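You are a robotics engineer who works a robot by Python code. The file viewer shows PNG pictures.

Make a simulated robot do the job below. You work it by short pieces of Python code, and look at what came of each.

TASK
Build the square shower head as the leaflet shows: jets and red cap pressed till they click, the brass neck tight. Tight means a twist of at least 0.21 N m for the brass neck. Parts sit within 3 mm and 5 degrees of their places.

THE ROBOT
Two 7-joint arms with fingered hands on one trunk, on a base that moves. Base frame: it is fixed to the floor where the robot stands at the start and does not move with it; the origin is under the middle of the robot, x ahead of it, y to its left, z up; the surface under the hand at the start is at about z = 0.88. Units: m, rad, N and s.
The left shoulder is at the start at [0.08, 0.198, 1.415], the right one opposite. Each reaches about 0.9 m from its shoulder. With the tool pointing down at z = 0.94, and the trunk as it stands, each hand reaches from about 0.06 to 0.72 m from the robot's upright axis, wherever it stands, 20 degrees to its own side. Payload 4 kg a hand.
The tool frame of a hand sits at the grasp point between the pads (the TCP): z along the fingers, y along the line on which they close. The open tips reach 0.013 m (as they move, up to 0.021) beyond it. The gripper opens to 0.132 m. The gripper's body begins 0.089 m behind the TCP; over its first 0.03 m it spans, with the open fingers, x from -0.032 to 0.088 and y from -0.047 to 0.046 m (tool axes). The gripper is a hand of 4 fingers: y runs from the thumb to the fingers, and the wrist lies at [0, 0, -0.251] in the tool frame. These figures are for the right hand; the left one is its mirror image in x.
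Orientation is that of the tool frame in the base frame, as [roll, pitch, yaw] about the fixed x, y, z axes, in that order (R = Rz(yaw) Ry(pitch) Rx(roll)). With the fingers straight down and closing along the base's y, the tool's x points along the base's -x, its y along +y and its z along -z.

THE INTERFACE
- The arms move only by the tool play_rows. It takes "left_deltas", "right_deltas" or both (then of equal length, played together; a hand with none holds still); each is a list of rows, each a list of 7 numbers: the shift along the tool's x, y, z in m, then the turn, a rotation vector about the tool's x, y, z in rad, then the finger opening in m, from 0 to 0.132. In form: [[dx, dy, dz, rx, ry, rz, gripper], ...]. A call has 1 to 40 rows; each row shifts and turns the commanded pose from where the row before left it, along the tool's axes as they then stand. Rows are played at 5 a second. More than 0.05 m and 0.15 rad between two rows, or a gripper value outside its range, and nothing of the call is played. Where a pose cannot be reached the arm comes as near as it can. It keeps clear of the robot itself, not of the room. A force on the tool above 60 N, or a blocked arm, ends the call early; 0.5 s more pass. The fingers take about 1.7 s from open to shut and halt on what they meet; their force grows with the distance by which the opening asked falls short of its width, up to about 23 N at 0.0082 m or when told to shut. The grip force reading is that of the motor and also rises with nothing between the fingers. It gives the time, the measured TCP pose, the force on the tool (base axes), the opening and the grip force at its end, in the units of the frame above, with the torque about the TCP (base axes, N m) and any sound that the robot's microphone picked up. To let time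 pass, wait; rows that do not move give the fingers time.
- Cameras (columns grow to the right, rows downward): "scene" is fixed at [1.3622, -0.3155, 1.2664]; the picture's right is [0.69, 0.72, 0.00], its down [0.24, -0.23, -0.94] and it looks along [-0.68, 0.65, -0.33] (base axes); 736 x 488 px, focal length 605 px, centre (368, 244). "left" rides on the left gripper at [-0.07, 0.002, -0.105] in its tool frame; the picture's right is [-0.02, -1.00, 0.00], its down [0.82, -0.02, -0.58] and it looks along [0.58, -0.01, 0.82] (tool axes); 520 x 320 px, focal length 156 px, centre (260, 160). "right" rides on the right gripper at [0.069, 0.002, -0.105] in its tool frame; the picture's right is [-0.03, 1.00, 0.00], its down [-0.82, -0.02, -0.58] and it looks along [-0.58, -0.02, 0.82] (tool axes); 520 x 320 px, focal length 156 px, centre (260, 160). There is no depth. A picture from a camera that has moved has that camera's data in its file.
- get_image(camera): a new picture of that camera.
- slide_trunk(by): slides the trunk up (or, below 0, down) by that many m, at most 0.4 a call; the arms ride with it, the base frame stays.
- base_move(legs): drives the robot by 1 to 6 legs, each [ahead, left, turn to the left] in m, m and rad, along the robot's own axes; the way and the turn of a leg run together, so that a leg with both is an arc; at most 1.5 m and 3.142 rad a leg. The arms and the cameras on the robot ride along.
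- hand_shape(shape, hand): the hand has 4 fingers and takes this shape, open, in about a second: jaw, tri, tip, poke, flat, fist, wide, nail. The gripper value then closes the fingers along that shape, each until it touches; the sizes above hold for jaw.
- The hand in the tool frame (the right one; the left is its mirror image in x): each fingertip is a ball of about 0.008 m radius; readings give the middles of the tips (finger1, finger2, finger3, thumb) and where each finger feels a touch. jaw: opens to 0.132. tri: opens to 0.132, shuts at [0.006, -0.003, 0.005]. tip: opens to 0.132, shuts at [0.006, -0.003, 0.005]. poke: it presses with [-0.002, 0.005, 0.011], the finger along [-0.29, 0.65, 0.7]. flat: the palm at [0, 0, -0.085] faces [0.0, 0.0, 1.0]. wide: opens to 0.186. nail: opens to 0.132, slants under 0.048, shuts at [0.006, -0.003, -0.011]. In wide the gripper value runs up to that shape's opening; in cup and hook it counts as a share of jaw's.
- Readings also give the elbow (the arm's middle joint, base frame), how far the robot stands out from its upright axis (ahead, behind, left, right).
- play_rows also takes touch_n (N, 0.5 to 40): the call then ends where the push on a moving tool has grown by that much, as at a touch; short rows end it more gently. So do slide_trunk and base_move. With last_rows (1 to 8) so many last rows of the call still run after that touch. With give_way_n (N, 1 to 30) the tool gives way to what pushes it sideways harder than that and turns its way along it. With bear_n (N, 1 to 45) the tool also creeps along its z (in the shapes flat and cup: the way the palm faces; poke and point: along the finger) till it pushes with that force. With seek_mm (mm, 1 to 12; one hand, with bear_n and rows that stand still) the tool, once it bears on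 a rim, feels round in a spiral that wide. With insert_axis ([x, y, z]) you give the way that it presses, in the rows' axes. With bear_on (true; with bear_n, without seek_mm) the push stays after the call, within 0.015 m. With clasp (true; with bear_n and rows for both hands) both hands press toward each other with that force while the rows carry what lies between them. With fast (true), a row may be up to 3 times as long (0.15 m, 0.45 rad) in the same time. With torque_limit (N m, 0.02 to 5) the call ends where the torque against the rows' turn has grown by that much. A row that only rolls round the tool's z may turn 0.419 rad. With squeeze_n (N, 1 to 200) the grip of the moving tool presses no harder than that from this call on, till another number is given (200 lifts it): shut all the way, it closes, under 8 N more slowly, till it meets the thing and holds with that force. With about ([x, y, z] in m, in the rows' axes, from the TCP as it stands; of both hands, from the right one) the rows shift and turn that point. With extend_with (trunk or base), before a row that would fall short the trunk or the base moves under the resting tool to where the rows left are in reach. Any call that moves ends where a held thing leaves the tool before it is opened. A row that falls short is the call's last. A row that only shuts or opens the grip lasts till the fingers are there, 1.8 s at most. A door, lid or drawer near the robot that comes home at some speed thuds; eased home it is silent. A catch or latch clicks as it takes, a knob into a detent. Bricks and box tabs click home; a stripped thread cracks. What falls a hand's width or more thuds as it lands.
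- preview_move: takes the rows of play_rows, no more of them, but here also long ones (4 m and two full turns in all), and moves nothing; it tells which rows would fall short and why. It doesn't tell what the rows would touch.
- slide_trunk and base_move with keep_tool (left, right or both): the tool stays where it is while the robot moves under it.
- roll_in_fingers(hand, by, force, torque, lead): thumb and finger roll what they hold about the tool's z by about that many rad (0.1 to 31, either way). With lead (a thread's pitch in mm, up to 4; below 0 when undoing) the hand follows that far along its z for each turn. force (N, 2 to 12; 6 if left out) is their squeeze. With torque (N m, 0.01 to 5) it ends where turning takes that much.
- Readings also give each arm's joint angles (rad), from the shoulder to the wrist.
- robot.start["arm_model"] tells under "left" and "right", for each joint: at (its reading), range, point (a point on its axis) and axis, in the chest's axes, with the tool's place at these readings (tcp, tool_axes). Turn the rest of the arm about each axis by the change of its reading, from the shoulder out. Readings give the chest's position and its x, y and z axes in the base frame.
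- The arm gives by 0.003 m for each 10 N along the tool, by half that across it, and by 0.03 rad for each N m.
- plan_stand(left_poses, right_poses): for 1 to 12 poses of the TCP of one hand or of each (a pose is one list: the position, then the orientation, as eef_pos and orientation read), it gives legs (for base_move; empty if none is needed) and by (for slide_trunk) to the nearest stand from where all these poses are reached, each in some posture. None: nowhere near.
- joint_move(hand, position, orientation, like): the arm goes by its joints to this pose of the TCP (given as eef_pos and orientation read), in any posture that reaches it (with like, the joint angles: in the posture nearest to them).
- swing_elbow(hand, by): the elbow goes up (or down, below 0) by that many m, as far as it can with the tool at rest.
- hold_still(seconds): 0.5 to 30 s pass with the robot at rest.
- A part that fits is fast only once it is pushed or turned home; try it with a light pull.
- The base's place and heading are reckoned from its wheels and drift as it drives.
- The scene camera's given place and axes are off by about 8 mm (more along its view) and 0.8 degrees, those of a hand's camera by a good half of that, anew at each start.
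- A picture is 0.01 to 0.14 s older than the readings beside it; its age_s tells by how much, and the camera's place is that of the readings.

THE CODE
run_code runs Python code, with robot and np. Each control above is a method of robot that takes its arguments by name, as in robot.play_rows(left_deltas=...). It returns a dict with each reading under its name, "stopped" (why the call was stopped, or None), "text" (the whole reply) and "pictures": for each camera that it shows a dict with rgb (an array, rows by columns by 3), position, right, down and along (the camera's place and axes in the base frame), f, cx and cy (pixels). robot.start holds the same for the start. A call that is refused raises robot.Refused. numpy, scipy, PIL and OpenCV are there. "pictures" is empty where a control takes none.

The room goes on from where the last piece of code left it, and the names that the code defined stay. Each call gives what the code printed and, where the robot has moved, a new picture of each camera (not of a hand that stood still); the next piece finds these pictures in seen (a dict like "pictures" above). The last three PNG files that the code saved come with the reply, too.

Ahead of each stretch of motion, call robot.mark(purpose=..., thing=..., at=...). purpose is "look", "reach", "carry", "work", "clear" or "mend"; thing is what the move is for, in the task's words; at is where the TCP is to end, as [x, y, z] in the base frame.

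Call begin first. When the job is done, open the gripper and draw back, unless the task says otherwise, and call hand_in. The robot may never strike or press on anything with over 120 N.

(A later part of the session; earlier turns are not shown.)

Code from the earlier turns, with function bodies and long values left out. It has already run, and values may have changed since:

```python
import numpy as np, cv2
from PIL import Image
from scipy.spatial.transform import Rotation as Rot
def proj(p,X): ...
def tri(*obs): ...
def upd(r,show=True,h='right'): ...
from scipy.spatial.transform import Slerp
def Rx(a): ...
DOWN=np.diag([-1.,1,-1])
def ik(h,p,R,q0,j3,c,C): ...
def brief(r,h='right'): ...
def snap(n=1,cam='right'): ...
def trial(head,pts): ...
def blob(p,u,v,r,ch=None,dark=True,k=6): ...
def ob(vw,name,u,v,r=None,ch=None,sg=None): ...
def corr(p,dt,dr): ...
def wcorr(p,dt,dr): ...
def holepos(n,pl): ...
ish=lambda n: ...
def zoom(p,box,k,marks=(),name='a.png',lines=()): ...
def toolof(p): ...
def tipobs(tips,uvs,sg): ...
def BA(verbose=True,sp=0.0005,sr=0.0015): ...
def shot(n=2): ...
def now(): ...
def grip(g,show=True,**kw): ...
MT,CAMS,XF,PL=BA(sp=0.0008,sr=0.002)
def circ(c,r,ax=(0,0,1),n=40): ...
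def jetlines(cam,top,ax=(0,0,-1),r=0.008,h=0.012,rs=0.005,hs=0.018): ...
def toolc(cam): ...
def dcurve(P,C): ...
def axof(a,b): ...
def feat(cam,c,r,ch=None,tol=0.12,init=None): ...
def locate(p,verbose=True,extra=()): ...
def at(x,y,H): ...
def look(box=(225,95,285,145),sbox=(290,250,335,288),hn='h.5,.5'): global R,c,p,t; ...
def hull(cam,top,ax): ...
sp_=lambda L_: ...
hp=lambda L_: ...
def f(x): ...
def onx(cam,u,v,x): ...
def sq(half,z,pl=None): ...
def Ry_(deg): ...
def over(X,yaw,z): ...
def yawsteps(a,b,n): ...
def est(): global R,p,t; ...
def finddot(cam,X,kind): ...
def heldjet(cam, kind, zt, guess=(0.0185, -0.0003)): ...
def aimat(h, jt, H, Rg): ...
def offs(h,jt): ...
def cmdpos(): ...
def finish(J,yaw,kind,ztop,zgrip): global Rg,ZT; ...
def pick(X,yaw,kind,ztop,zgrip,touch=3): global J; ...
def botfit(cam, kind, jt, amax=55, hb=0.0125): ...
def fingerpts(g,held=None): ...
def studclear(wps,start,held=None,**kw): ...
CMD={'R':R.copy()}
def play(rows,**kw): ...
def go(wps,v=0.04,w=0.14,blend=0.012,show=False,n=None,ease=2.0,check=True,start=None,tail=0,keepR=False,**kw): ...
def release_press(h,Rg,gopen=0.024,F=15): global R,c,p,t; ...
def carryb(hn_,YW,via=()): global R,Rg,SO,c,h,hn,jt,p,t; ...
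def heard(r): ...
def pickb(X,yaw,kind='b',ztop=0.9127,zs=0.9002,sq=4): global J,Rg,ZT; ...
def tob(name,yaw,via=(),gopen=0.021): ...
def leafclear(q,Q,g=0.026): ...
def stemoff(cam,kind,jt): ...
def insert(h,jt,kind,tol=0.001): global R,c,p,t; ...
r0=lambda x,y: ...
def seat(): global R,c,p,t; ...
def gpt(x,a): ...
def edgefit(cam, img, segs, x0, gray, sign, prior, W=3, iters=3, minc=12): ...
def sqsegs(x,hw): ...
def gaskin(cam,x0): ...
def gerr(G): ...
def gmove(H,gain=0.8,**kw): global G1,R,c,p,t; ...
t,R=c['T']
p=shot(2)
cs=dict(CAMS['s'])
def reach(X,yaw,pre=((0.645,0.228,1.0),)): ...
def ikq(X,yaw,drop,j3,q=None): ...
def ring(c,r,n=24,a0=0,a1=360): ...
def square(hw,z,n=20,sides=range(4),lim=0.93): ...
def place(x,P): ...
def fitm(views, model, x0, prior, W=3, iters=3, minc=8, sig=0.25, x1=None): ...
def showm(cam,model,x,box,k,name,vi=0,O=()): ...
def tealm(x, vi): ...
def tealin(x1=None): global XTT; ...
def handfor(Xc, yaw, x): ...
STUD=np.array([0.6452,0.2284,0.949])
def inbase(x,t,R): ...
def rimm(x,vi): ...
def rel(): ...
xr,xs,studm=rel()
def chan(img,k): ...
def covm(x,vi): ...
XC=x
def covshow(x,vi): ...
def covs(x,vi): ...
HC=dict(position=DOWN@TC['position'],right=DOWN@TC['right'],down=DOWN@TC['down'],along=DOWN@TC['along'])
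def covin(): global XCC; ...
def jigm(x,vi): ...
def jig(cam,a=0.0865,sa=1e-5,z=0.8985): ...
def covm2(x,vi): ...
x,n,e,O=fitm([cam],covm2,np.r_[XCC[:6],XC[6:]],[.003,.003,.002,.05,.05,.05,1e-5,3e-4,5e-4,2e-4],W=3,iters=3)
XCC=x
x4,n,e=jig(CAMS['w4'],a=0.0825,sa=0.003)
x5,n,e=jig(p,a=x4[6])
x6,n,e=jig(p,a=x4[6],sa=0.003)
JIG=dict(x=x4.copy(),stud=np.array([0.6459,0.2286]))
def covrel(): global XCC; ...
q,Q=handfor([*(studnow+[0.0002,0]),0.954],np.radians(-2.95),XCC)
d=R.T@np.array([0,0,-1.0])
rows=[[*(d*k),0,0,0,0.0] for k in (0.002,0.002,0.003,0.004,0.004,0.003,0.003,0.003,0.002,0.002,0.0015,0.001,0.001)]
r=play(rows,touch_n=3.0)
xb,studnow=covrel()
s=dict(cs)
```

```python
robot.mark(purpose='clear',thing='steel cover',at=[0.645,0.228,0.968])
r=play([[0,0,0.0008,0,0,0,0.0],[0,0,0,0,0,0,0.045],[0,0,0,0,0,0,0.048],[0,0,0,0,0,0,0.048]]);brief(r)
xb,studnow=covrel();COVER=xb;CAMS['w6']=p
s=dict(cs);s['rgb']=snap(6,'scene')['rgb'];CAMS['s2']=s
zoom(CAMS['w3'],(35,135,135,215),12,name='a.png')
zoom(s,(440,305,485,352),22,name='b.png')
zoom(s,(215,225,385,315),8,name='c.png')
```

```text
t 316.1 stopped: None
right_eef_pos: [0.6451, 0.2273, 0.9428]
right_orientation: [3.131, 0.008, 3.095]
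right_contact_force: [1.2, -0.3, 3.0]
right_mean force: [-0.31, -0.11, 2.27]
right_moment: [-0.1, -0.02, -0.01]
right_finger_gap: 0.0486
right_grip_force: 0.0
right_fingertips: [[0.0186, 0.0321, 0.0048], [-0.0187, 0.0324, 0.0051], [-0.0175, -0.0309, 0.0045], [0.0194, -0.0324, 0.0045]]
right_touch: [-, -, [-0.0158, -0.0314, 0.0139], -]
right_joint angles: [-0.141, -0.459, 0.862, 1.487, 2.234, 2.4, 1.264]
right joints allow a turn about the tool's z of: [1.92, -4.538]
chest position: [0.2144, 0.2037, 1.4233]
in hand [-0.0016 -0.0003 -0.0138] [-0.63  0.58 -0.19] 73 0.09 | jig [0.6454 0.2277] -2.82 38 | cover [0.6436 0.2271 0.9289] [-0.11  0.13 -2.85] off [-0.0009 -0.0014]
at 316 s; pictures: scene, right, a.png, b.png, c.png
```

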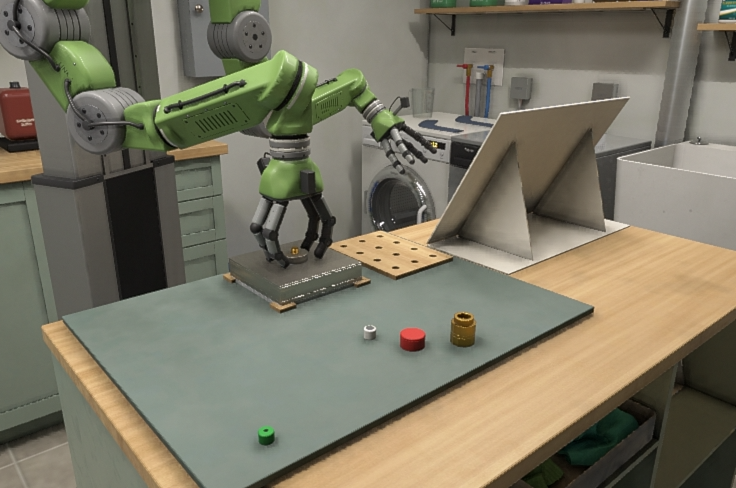

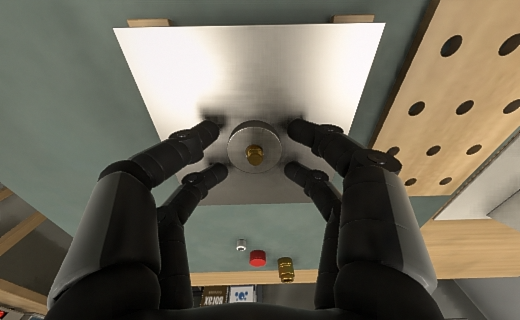

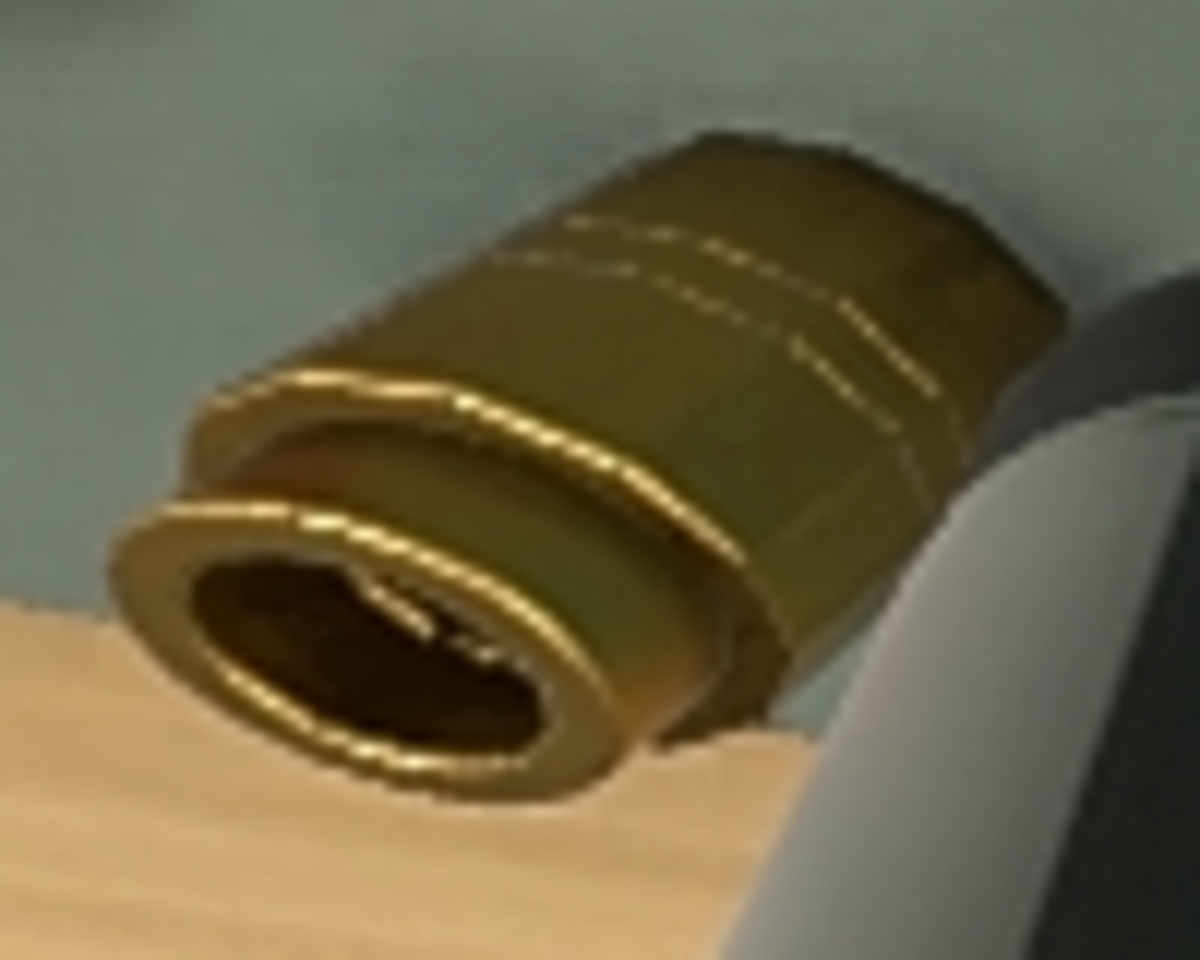

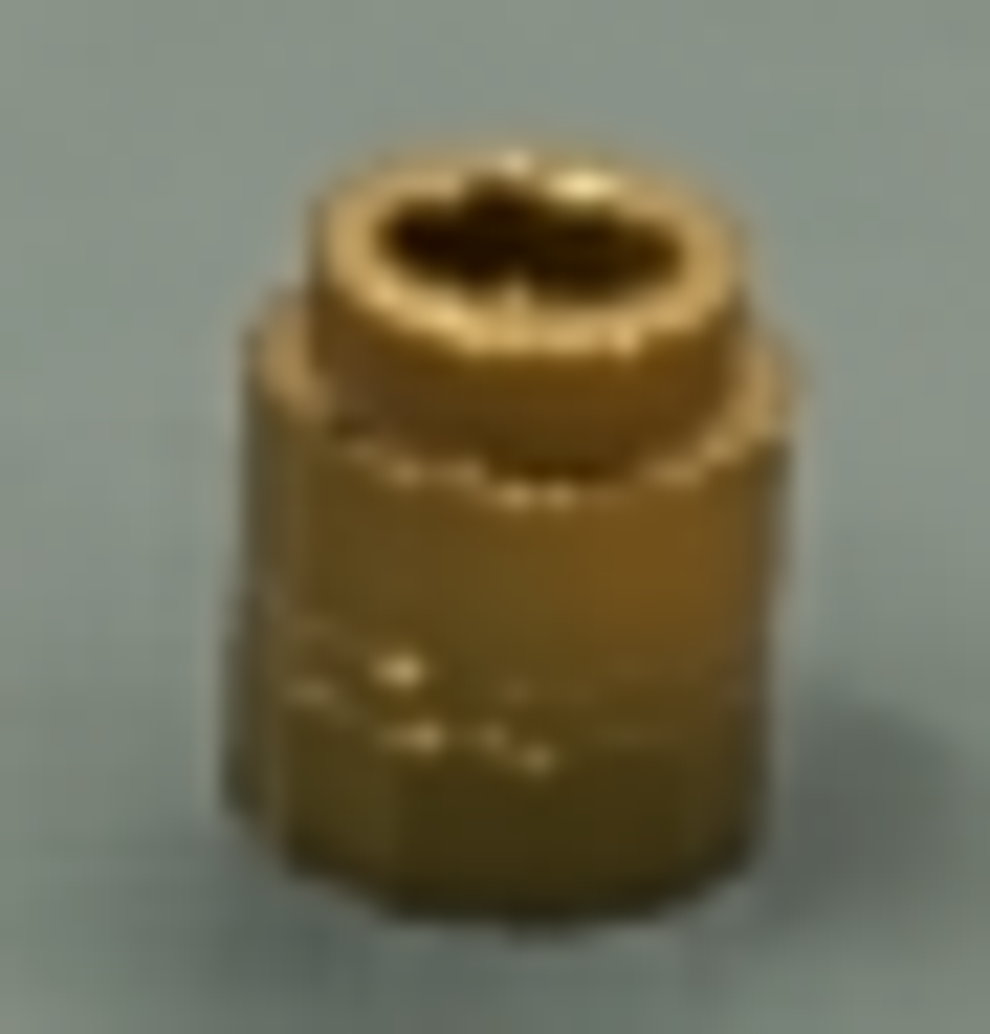

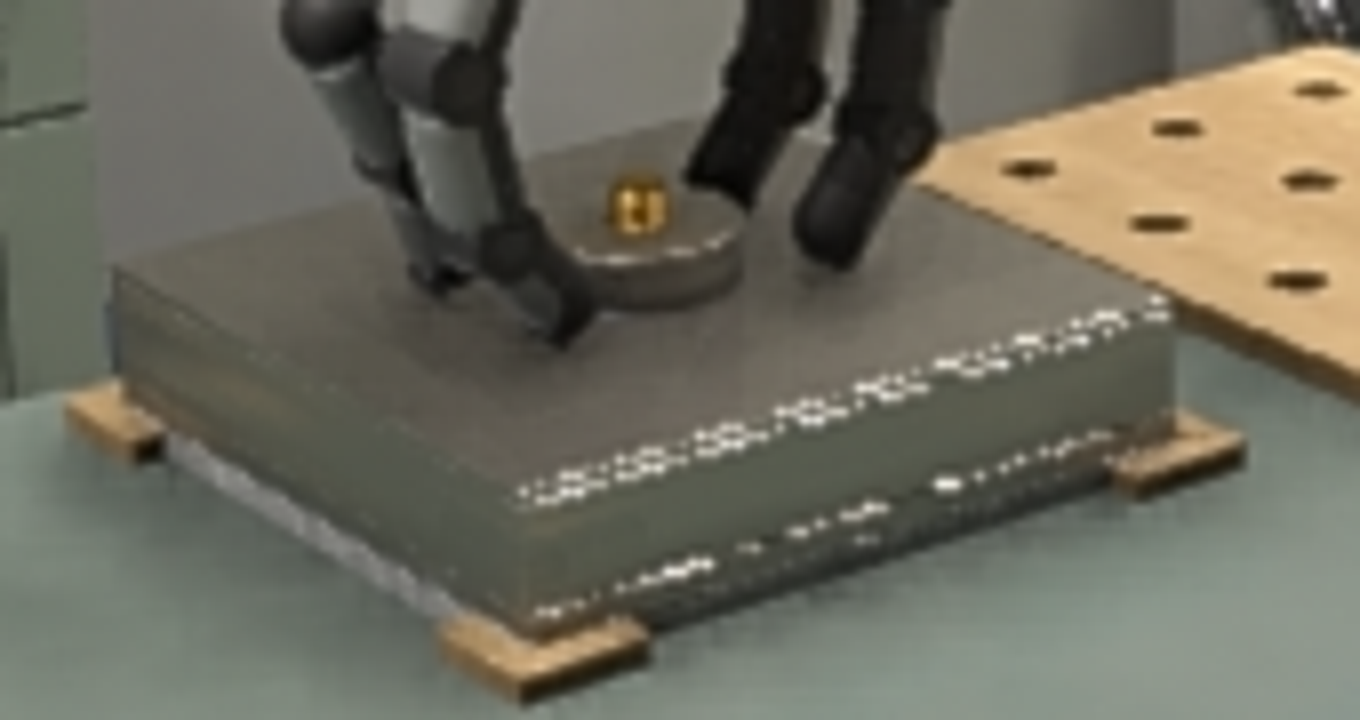

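```python
w3=CAMS['w3']
Xn,e=tri((w3,35+368/12,135+660/12),(s,440+530/22,305+248/22));print('neck top',Xn.round(4),e)
def nshow(x,vi): return [ring([0,0,0],x[6],30),ring([0,0,0],x[7],24),ring([0,0,-x[8]],x[9],36),ring([0,0,-x[10]],x[9],36)]
# silhouettes of upright cylinders
def sil(cam,c,r,z0,z1,n=8):
    d=cam['position'][:2]-c[:2];L=np.linalg.norm(d);a=np.arctan2(d[1],d[0]);b=np.arccos(r/L);P=[];N=[]
    for sg in (1,-1):
        nn=np.array([np.cos(a+sg*b),np.sin(a+sg*b),0])
        for z in np.linspace(z0,z1,n): P.append(nn*r+[0,0,z]);N.append([*nn,0,0,1])
    return np.array(P),np.array(N),np.degrees(a)
def cylm(cam,c,r,zt,zb,k,top=True,bot=True,sg=-1):
    P,N,a=sil(cam,c,r,zt-0.001,zb+0.001);M=[(P,N,k,sg)]
    if top: M.append((*ring([0,0,zt],r,12,a+105,a+255),k,sg))
    if bot: M.append((*ring([0,0,zb],r,12,a-70,a+70),k,sg))
    return M
def neckm(V):
    def m(x,vi):
        cam=V[vi];M=cylm(cam,x[:3],x[6],0,-0.004,'brass',bot=False)+cylm(cam,x[:3],x[9],-x[8],-x[10],'brass',top=False)
        return M+[(*ring([0,0,0],x[7],24),'lum',1)]
    return m
V=[w3,s,CAMS['w6']]
xn,n,e,O=fitm(V,neckm(V),[*Xn,0,0,0,0.0125,0.009,0.009,0.016,0.04],[.003,.003,.003,1e-5,1e-5,1e-5,.002,.002,.0005,.002,.004],W=3,iters=4);print(xn.round(4),n,e)
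showm(w3,nshow,xn,(35,135,135,215),12,'a.png');showm(s,nshow,xn,(440,305,485,352),22,'b.png')
w2=CAMS['w2']
Xr,e=tri((w2,303/3,378/3),(s,355+578/10,300+338/10));print('cap top',Xr.round(4),e)
V=[w2,CAMS['w1'],s]
xr,n,e,O=fitm(V,lambda x,vi:cylm(V[vi],x[:3],x[6],0,-x[7],'red'),[*Xr,0,0,0,0.0155,0.015],[.003,.003,.003,1e-5,1e-5,1e-5,.002,.003]);print('cap',xr.round(4),n,e)
XF['neck']=xn[:3];XF['cap']=xr[:3]
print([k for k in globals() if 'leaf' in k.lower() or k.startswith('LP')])
```

```text
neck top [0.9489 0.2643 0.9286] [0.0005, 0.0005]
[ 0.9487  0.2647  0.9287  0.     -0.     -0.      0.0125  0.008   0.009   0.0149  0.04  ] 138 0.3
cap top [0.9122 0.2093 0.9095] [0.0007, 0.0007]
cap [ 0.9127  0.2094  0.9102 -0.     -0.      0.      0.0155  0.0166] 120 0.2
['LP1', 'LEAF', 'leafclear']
at 316 s; pictures: a.png, b.png
```

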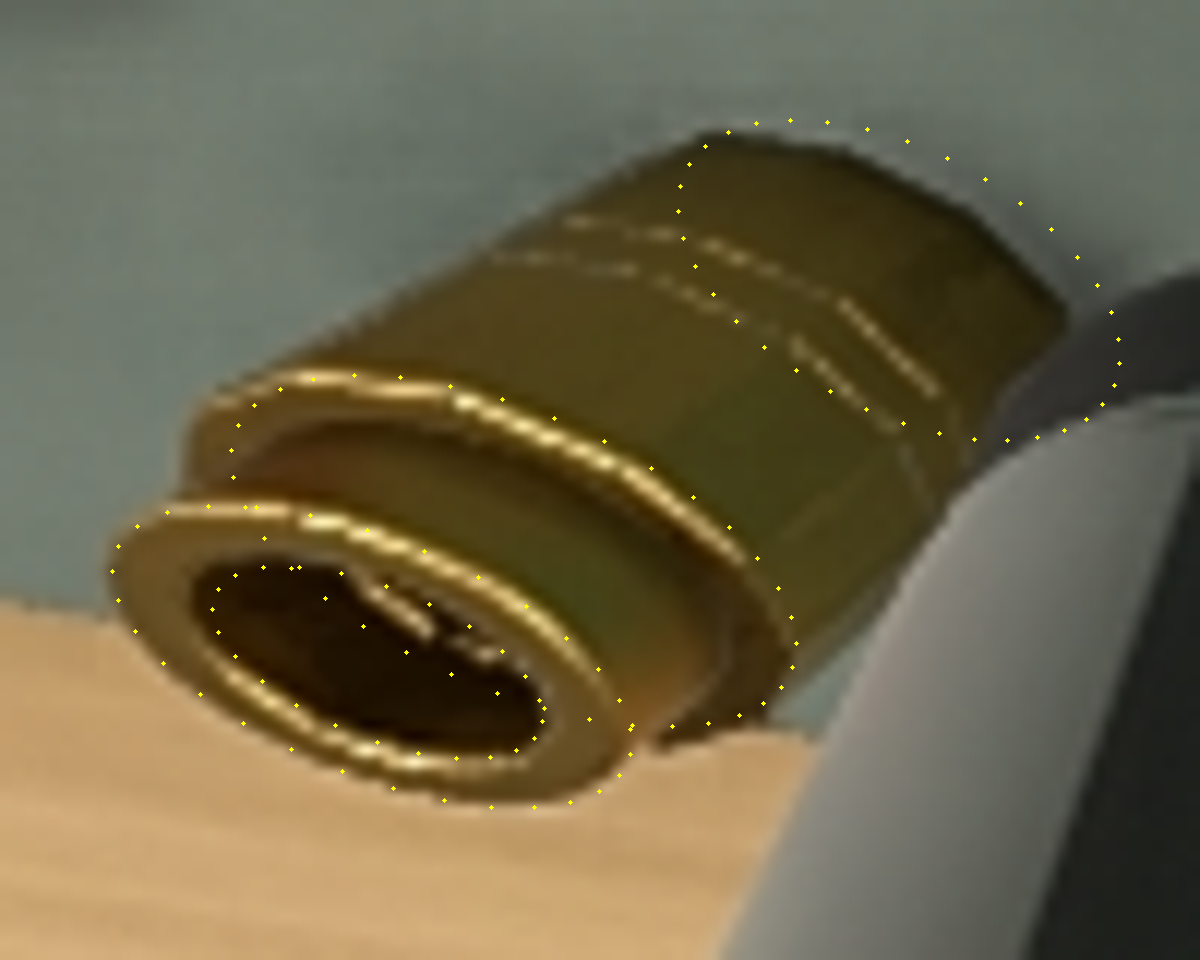

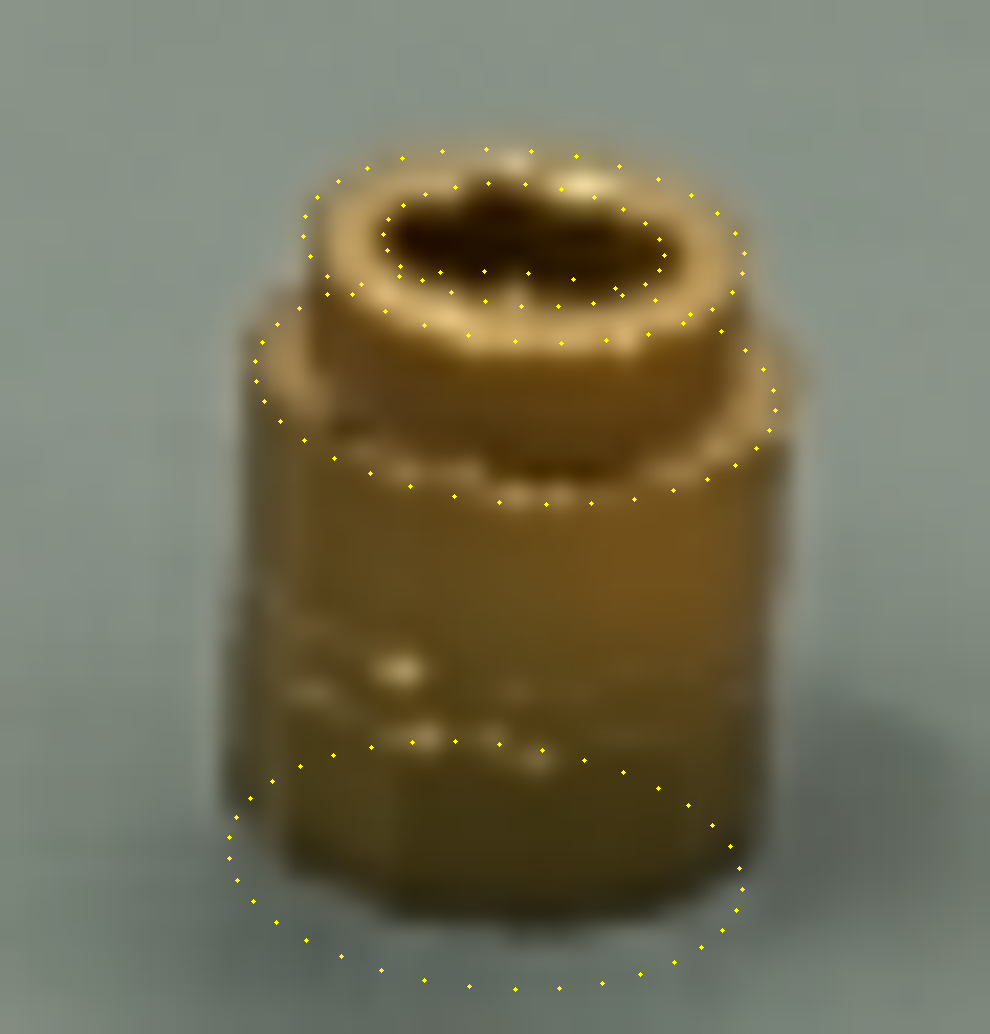

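```python
w6=CAMS['w6']
xs,n,e,O=fitm([w6],studm,[*STUD,0,0,0,0.005],[.003,.003,.0003,1e-4,1e-4,1e-4,.0003],W=3);print('stud seen',xs[[0,1,2,6]].round(4),n,e,'cover',COVER[:3].round(4))
STUD6=xs[:3].copy()
showm(w6,studm,xs,(225,115,285,180),16,'a.png')
robot.mark(purpose='reach',thing='brass neck',at=[0.9488,0.2645,0.9185])
CMD['R']=Slerp([0,1],Rot.from_matrix([CMD['R'],R])) (0.5).as_matrix()
wps=[(t+[0,0,0.026],R,0.048),((0.70,0.234,0.972),Ry_(15),0.046),((0.926,0.256,0.962),Ry_(110),0.04)]
print(studclear(wps,(t,R),v=0.03,blend=0.008))
r=go(wps,start=(t,R),v=0.03,blend=0.008);brief(r)
r=upd(robot.slide_trunk(by=-0.12,keep_tool='right'),False);brief(r)
CAMS['w7']=est();print(t,Rot.from_matrix(R@DOWN.T).as_rotvec(degrees=True))
Image.fromarray(p['rgb']).resize((1560,960),Image.BICUBIC).save('b.png')
```

```text
stud seen [0.6449 0.2276 0.949  0.005 ] 24 0.1 cover [0.6436 0.2271 0.9289]
0.0207
t 320.0 stopped: None
right_eef_pos: [0.9294, 0.2558, 0.961]
right_orientation: [3.139, -0.002, -1.224]
right_contact_force: [0.5, 0.5, 0.5]
right_moment: [-0.01, 0.04, -0.02]
right_finger_gap: 0.0411
right_grip_force: 0.1
right_fingertips: [[0.018, 0.0285, 0.0044], [-0.0179, 0.0284, 0.0049], [-0.0176, -0.0284, 0.0051], [0.0188, -0.0276, 0.005]]
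right_joint angles: [0.066, 0.862, 0.281, 0.337, 2.583, 1.787, -0.557]
right joints allow a turn about the tool's z of: [3.491, -2.443]
chest position: [0.2166, 0.2044, 1.423]
t 322.5 stopped: None
right_eef_pos: [0.9271, 0.255, 0.9606]
right_orientation: [3.14, -0.003, -1.225]
right_contact_force: [-0.4, -0.7, -0.7]
right_moment: [0.03, -0.02, 0.04]
right_finger_gap: 0.0411
right_grip_force: 0.0
right_fingertips: [[0.018, 0.0285, 0.0044], [-0.0179, 0.0284, 0.0049], [-0.0176, -0.0284, 0.0051], [0.0188, -0.0276, 0.005]]
right_joint angles: [0.066, 0.759, 0.703, 0.272, 2.393, 2.15, -0.745]
chest position: [0.2161, 0.2031, 1.3028]
[0.9266 0.2557 0.9608] [ -0.1167   0.1568 109.7926]
at 322 s; pictures: scene, right, left, a.png, b.png
```

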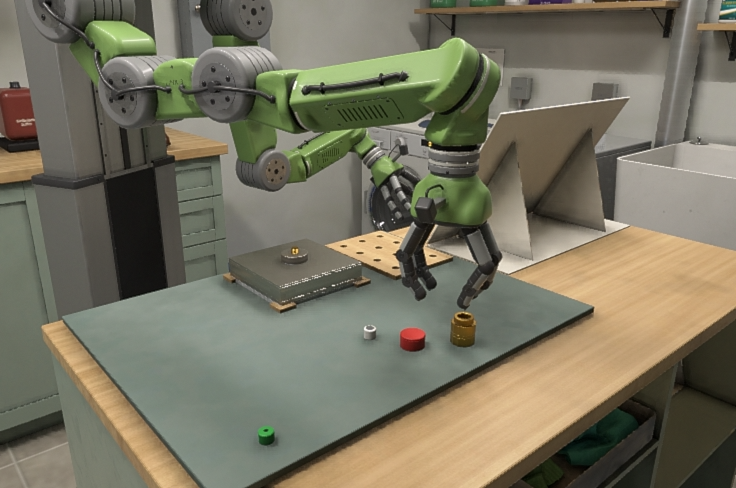

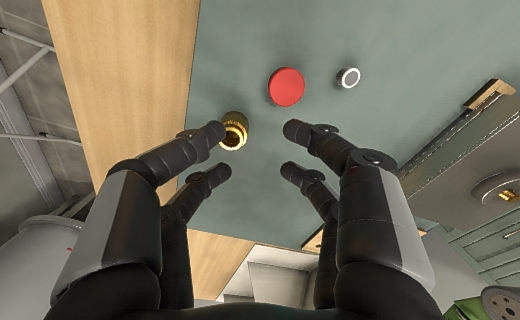

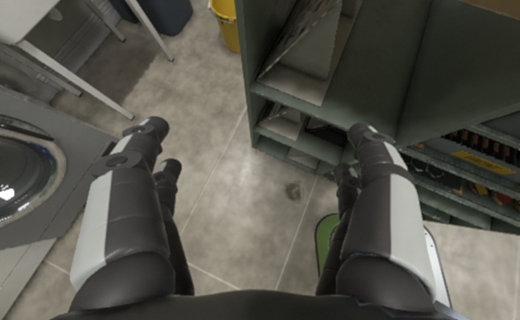

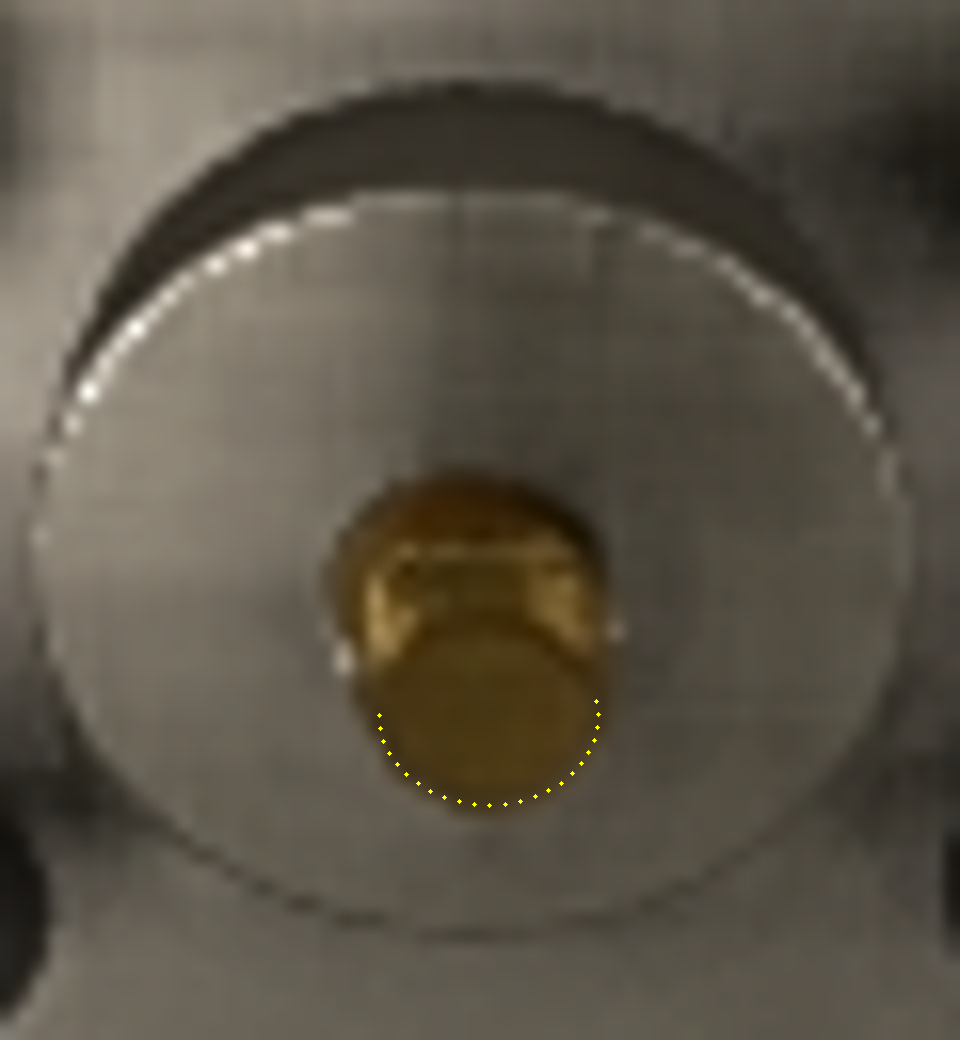

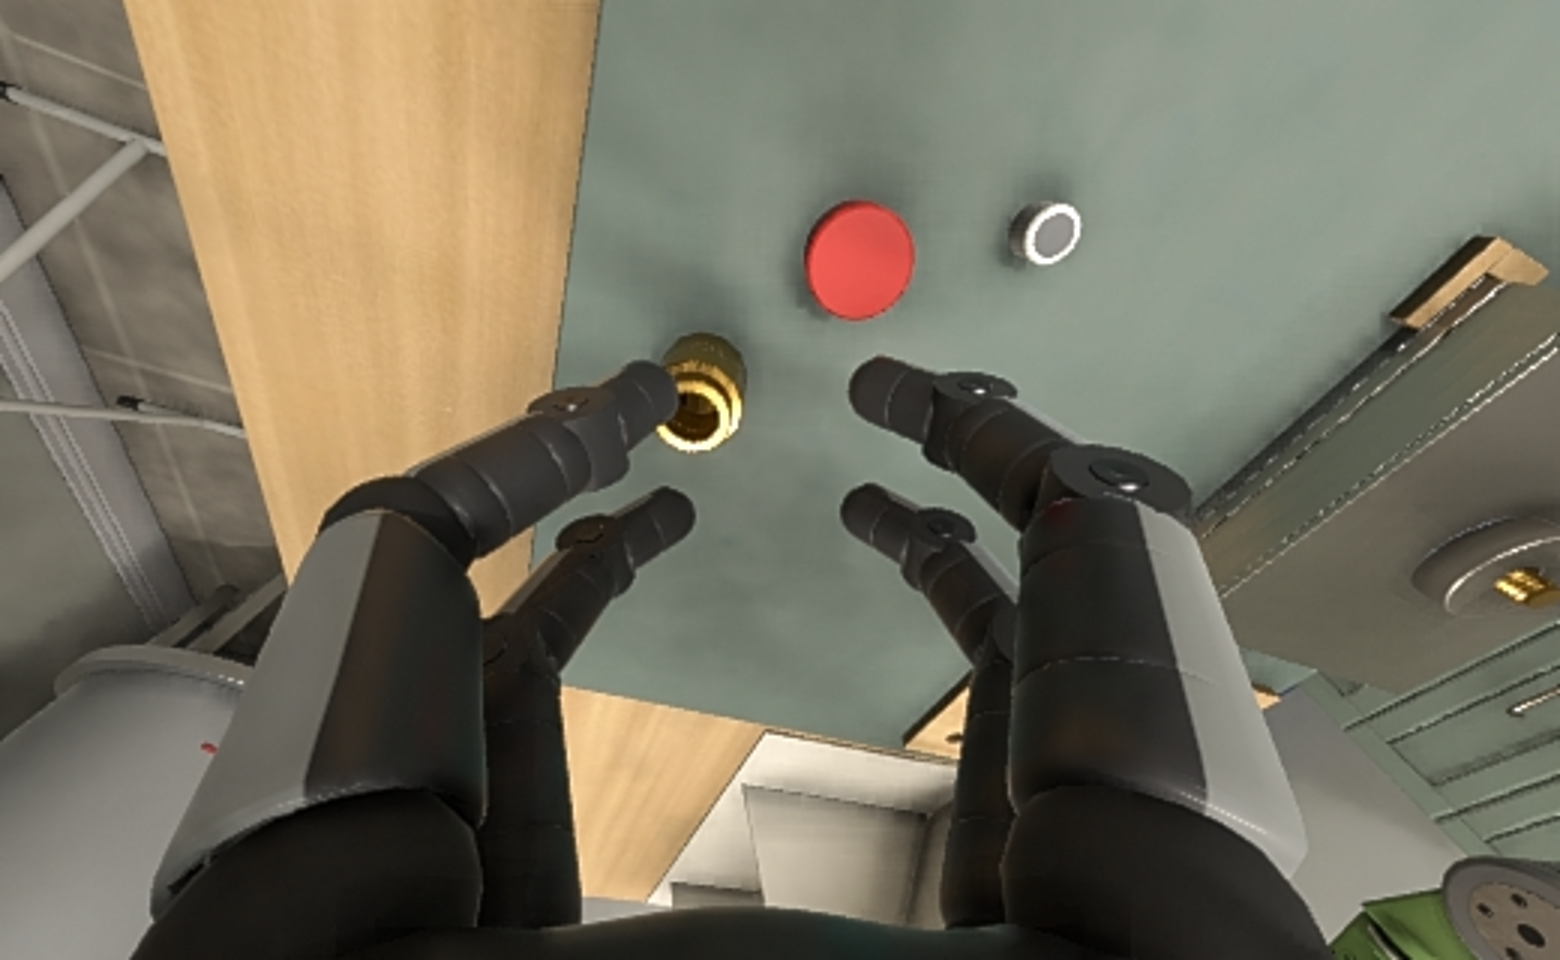

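```python
w7=CAMS['w7']
V=[w3,s,w7]
xn,n,e,O=fitm(V,neckm(V),[*XF['neck'],0,0,0,0.0123,0.0087,0.008,0.0155,0.035],[.003,.003,.002,1e-5,1e-5,1e-5,.001,.001,.0005,.001,.002],W=2.5,iters=3);print(xn.round(4),n,e)
V=[w7];x1,n,e,O=fitm(V,neckm(V),xn,[.003,.003,.0003,1e-5,1e-5,1e-5,1e-4,1e-4,1e-4,1e-4,1e-4],W=2.5,iters=3);print(x1.round(4),n,e)
showm(w7,nshow,x1,(205,100,265,160),16,'a.png')
V=[w2,w7,s]
xr,n,e,O=fitm(V,lambda x,vi:cylm(V[vi],x[:3],x[6],0,-x[7],'red',bot=vi!=1),[*XF['cap'],0,0,0,0.0155,0.0165],[.003,.003,.003,1e-5,1e-5,1e-5,.002,.003]);print('cap',xr.round(4),n,e)
XF['cap']=xr[:3];XN=xn
print('white',tri((w7,1053/3,233/3),(w2,161/3,202/3),(s,355+150/10,300+278/10)))
assert np.linalg.norm(x1[:2]-xn[:2])<0.002
CMD['R']=Slerp([0,1],Rot.from_matrix([CMD['R'],R])) (0.5).as_matrix()
Rg=Ry_(110);c=(x1[:2]+xn[:2])/2
r=go([((*c,0.948),Rg,0.038),((*c,0.919),Rg,0.036)],start=(t,R),v=0.012,blend=0.004,tail=2);brief(r)
est();print(t)
V=[p];x1,n,e,O=fitm(V,neckm(V),xn,[.003,.003,.001,1e-5,1e-5,1e-5,1e-4,1e-4,1e-4,1e-4,1e-4],W=3,iters=3);print(x1.round(4),n,e,'in hand',(DOWN@R.T@(x1[:3]-t)).round(4))
showm(p,nshow,x1,(205,110,315,200),11,'b.png')
```

```text
[ 0.9481  0.2657  0.9284 -0.     -0.      0.      0.0125  0.0087  0.008   0.0149  0.0352] 174 0.24
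[ 0.9481  0.2657  0.9285 -0.     -0.      0.      0.0126  0.0087  0.008   0.015   0.0352] 49 0.1
cap [ 0.9129  0.2094  0.9102 -0.     -0.      0.      0.0155  0.0164] 99 0.14
white (array([0.8612, 0.1846, 0.9073]), [0.0004, 0.0005, 0.0001])
t 325.2 stopped: None
right_eef_pos: [0.9495, 0.2671, 0.9188]
right_orientation: [3.14, -0.004, -1.225]
right_contact_force: [0.5, -0.1, -0.4]
right_mean force: [-0.16, 0.16, -0.1]
right_moment: [-0.01, 0.01, 0.02]
right_finger_gap: 0.036
right_grip_force: 0.1
right_fingertips: [[0.0187, 0.0257, 0.0051], [-0.0183, 0.0263, 0.005], [-0.0176, -0.0266, 0.0049], [0.0184, -0.0262, 0.0067]]
right_joint angles: [0.061, 0.993, 0.312, 0.283, 2.513, 1.932, -0.621]
right joints allow a turn about the tool's z of: [3.665, -2.443]
chest position: [0.2162, 0.2032, 1.3028]
[0.9486 0.2669 0.9184]
[ 0.9487  0.2651  0.9301 -0.     -0.      0.      0.0126  0.0086  0.008   0.015   0.0352] 55 0.1 in hand [-0.0018  0.0006  0.0116]
at 325 s; pictures: scene, right, a.png, b.png
```

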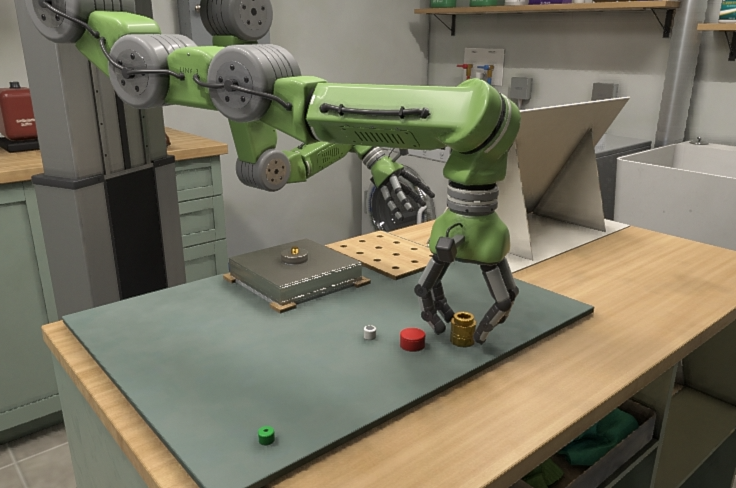

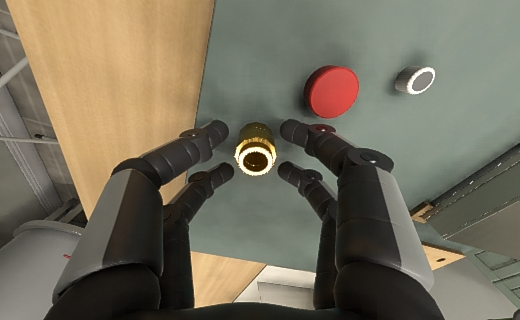

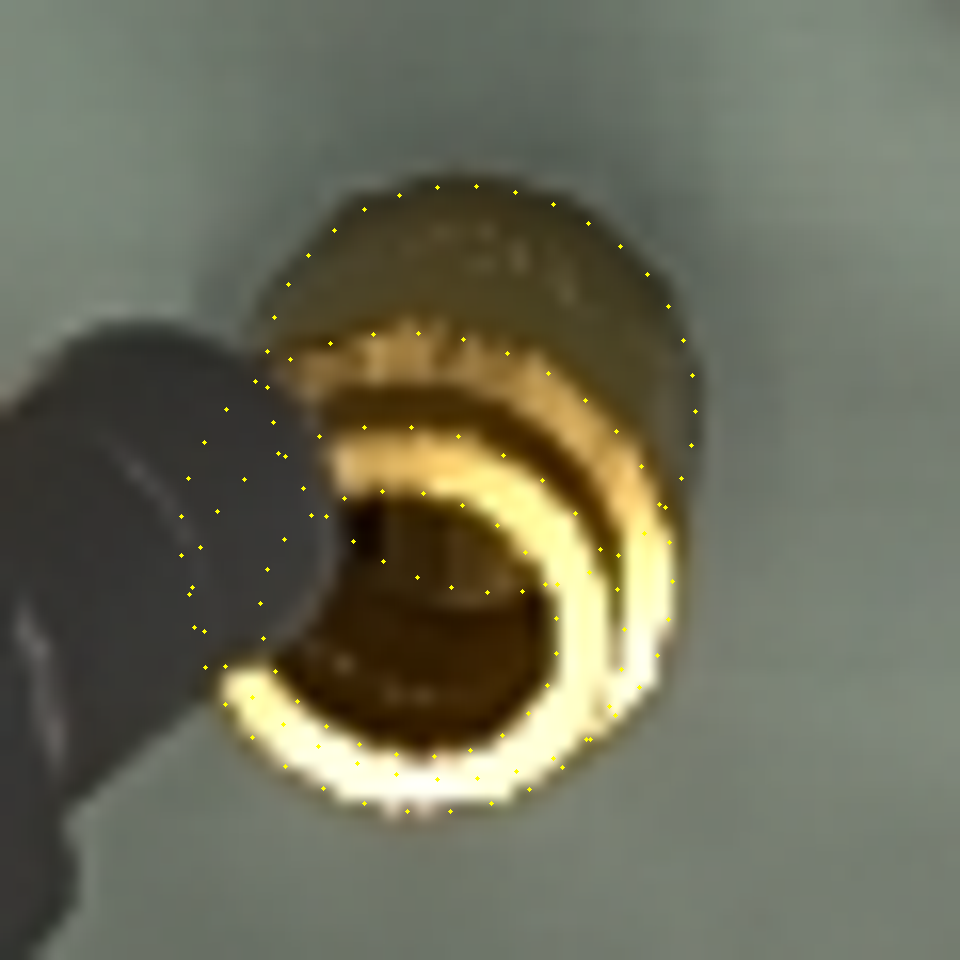

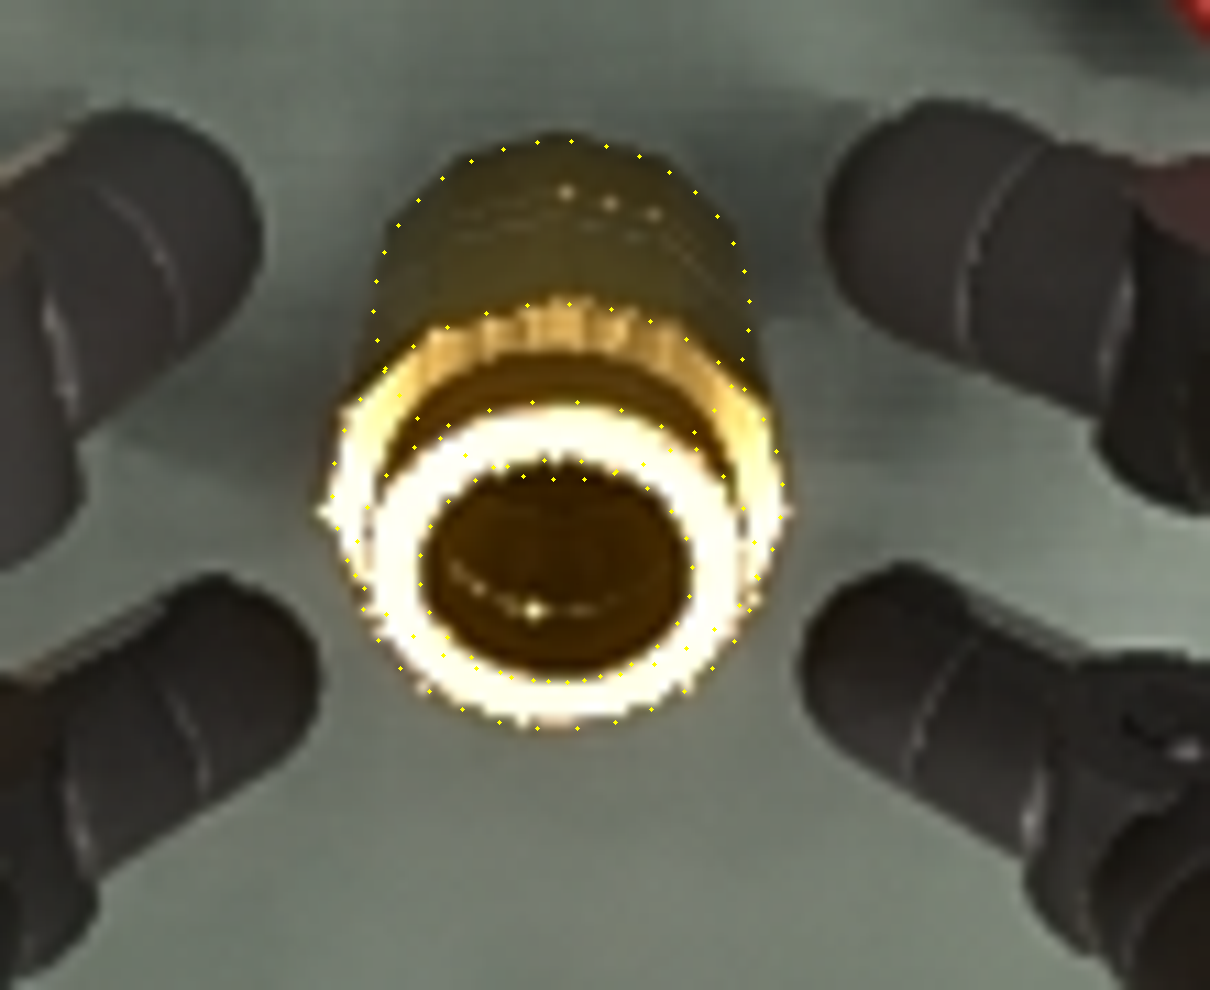

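```python
rows=[[0.0012,0.0005,0,0,0,0,0.028],[0,0,0,0,0,0,0.016],[0,0,0,0,0,0,0.0]]+[[0,0,0,0,0,0,0.0]]*4
r=play(rows,squeeze_n=14);brief(r)
est();print(t)
zoom(p,(205,110,315,200),11,name='a.png')
s=dict(cs);s['rgb']=snap(4,'scene')['rgb'];zoom(s,(425,290,505,355),14,name='b.png',lines=[proj(s,circ(XN[:3],0.0125)),proj(s,circ(XN[:3]-[0,0,0.035],0.0155))])
```

```text
t 327.5 stopped: None
right_eef_pos: [0.9493, 0.2641, 0.9184]
right_orientation: [3.14, -0.003, -1.225]
right_contact_force: [0.1, -0.3, 0.4]
right_mean force: [0.02, 0.03, 0.03]
right_moment: [-0.01, 0.0, -0.03]
right_finger_gap: 0.0129
right_grip_force: 9.6
right_fingertips: [[0.0177, 0.0093, 0.0027], [-0.0181, 0.0102, 0.0029], [-0.0183, -0.0112, 0.0033], [0.0186, -0.0092, 0.0028]]
right_touch: [[0.0142, 0.0056, 0.0034], [-0.0123, 0.0084, 0.0026], [-0.0142, -0.0082, 0.0027], [0.0133, -0.0079, 0.0035]]
right_joint angles: [0.065, 0.984, 0.321, 0.284, 2.512, 1.936, -0.625]
right joints allow a turn about the tool's z of: [3.665, -2.443]
chest position: [0.2165, 0.2032, 1.3027]
[0.9485 0.265  0.9183]
at 328 s; pictures: scene, right, a.png, b.png
```

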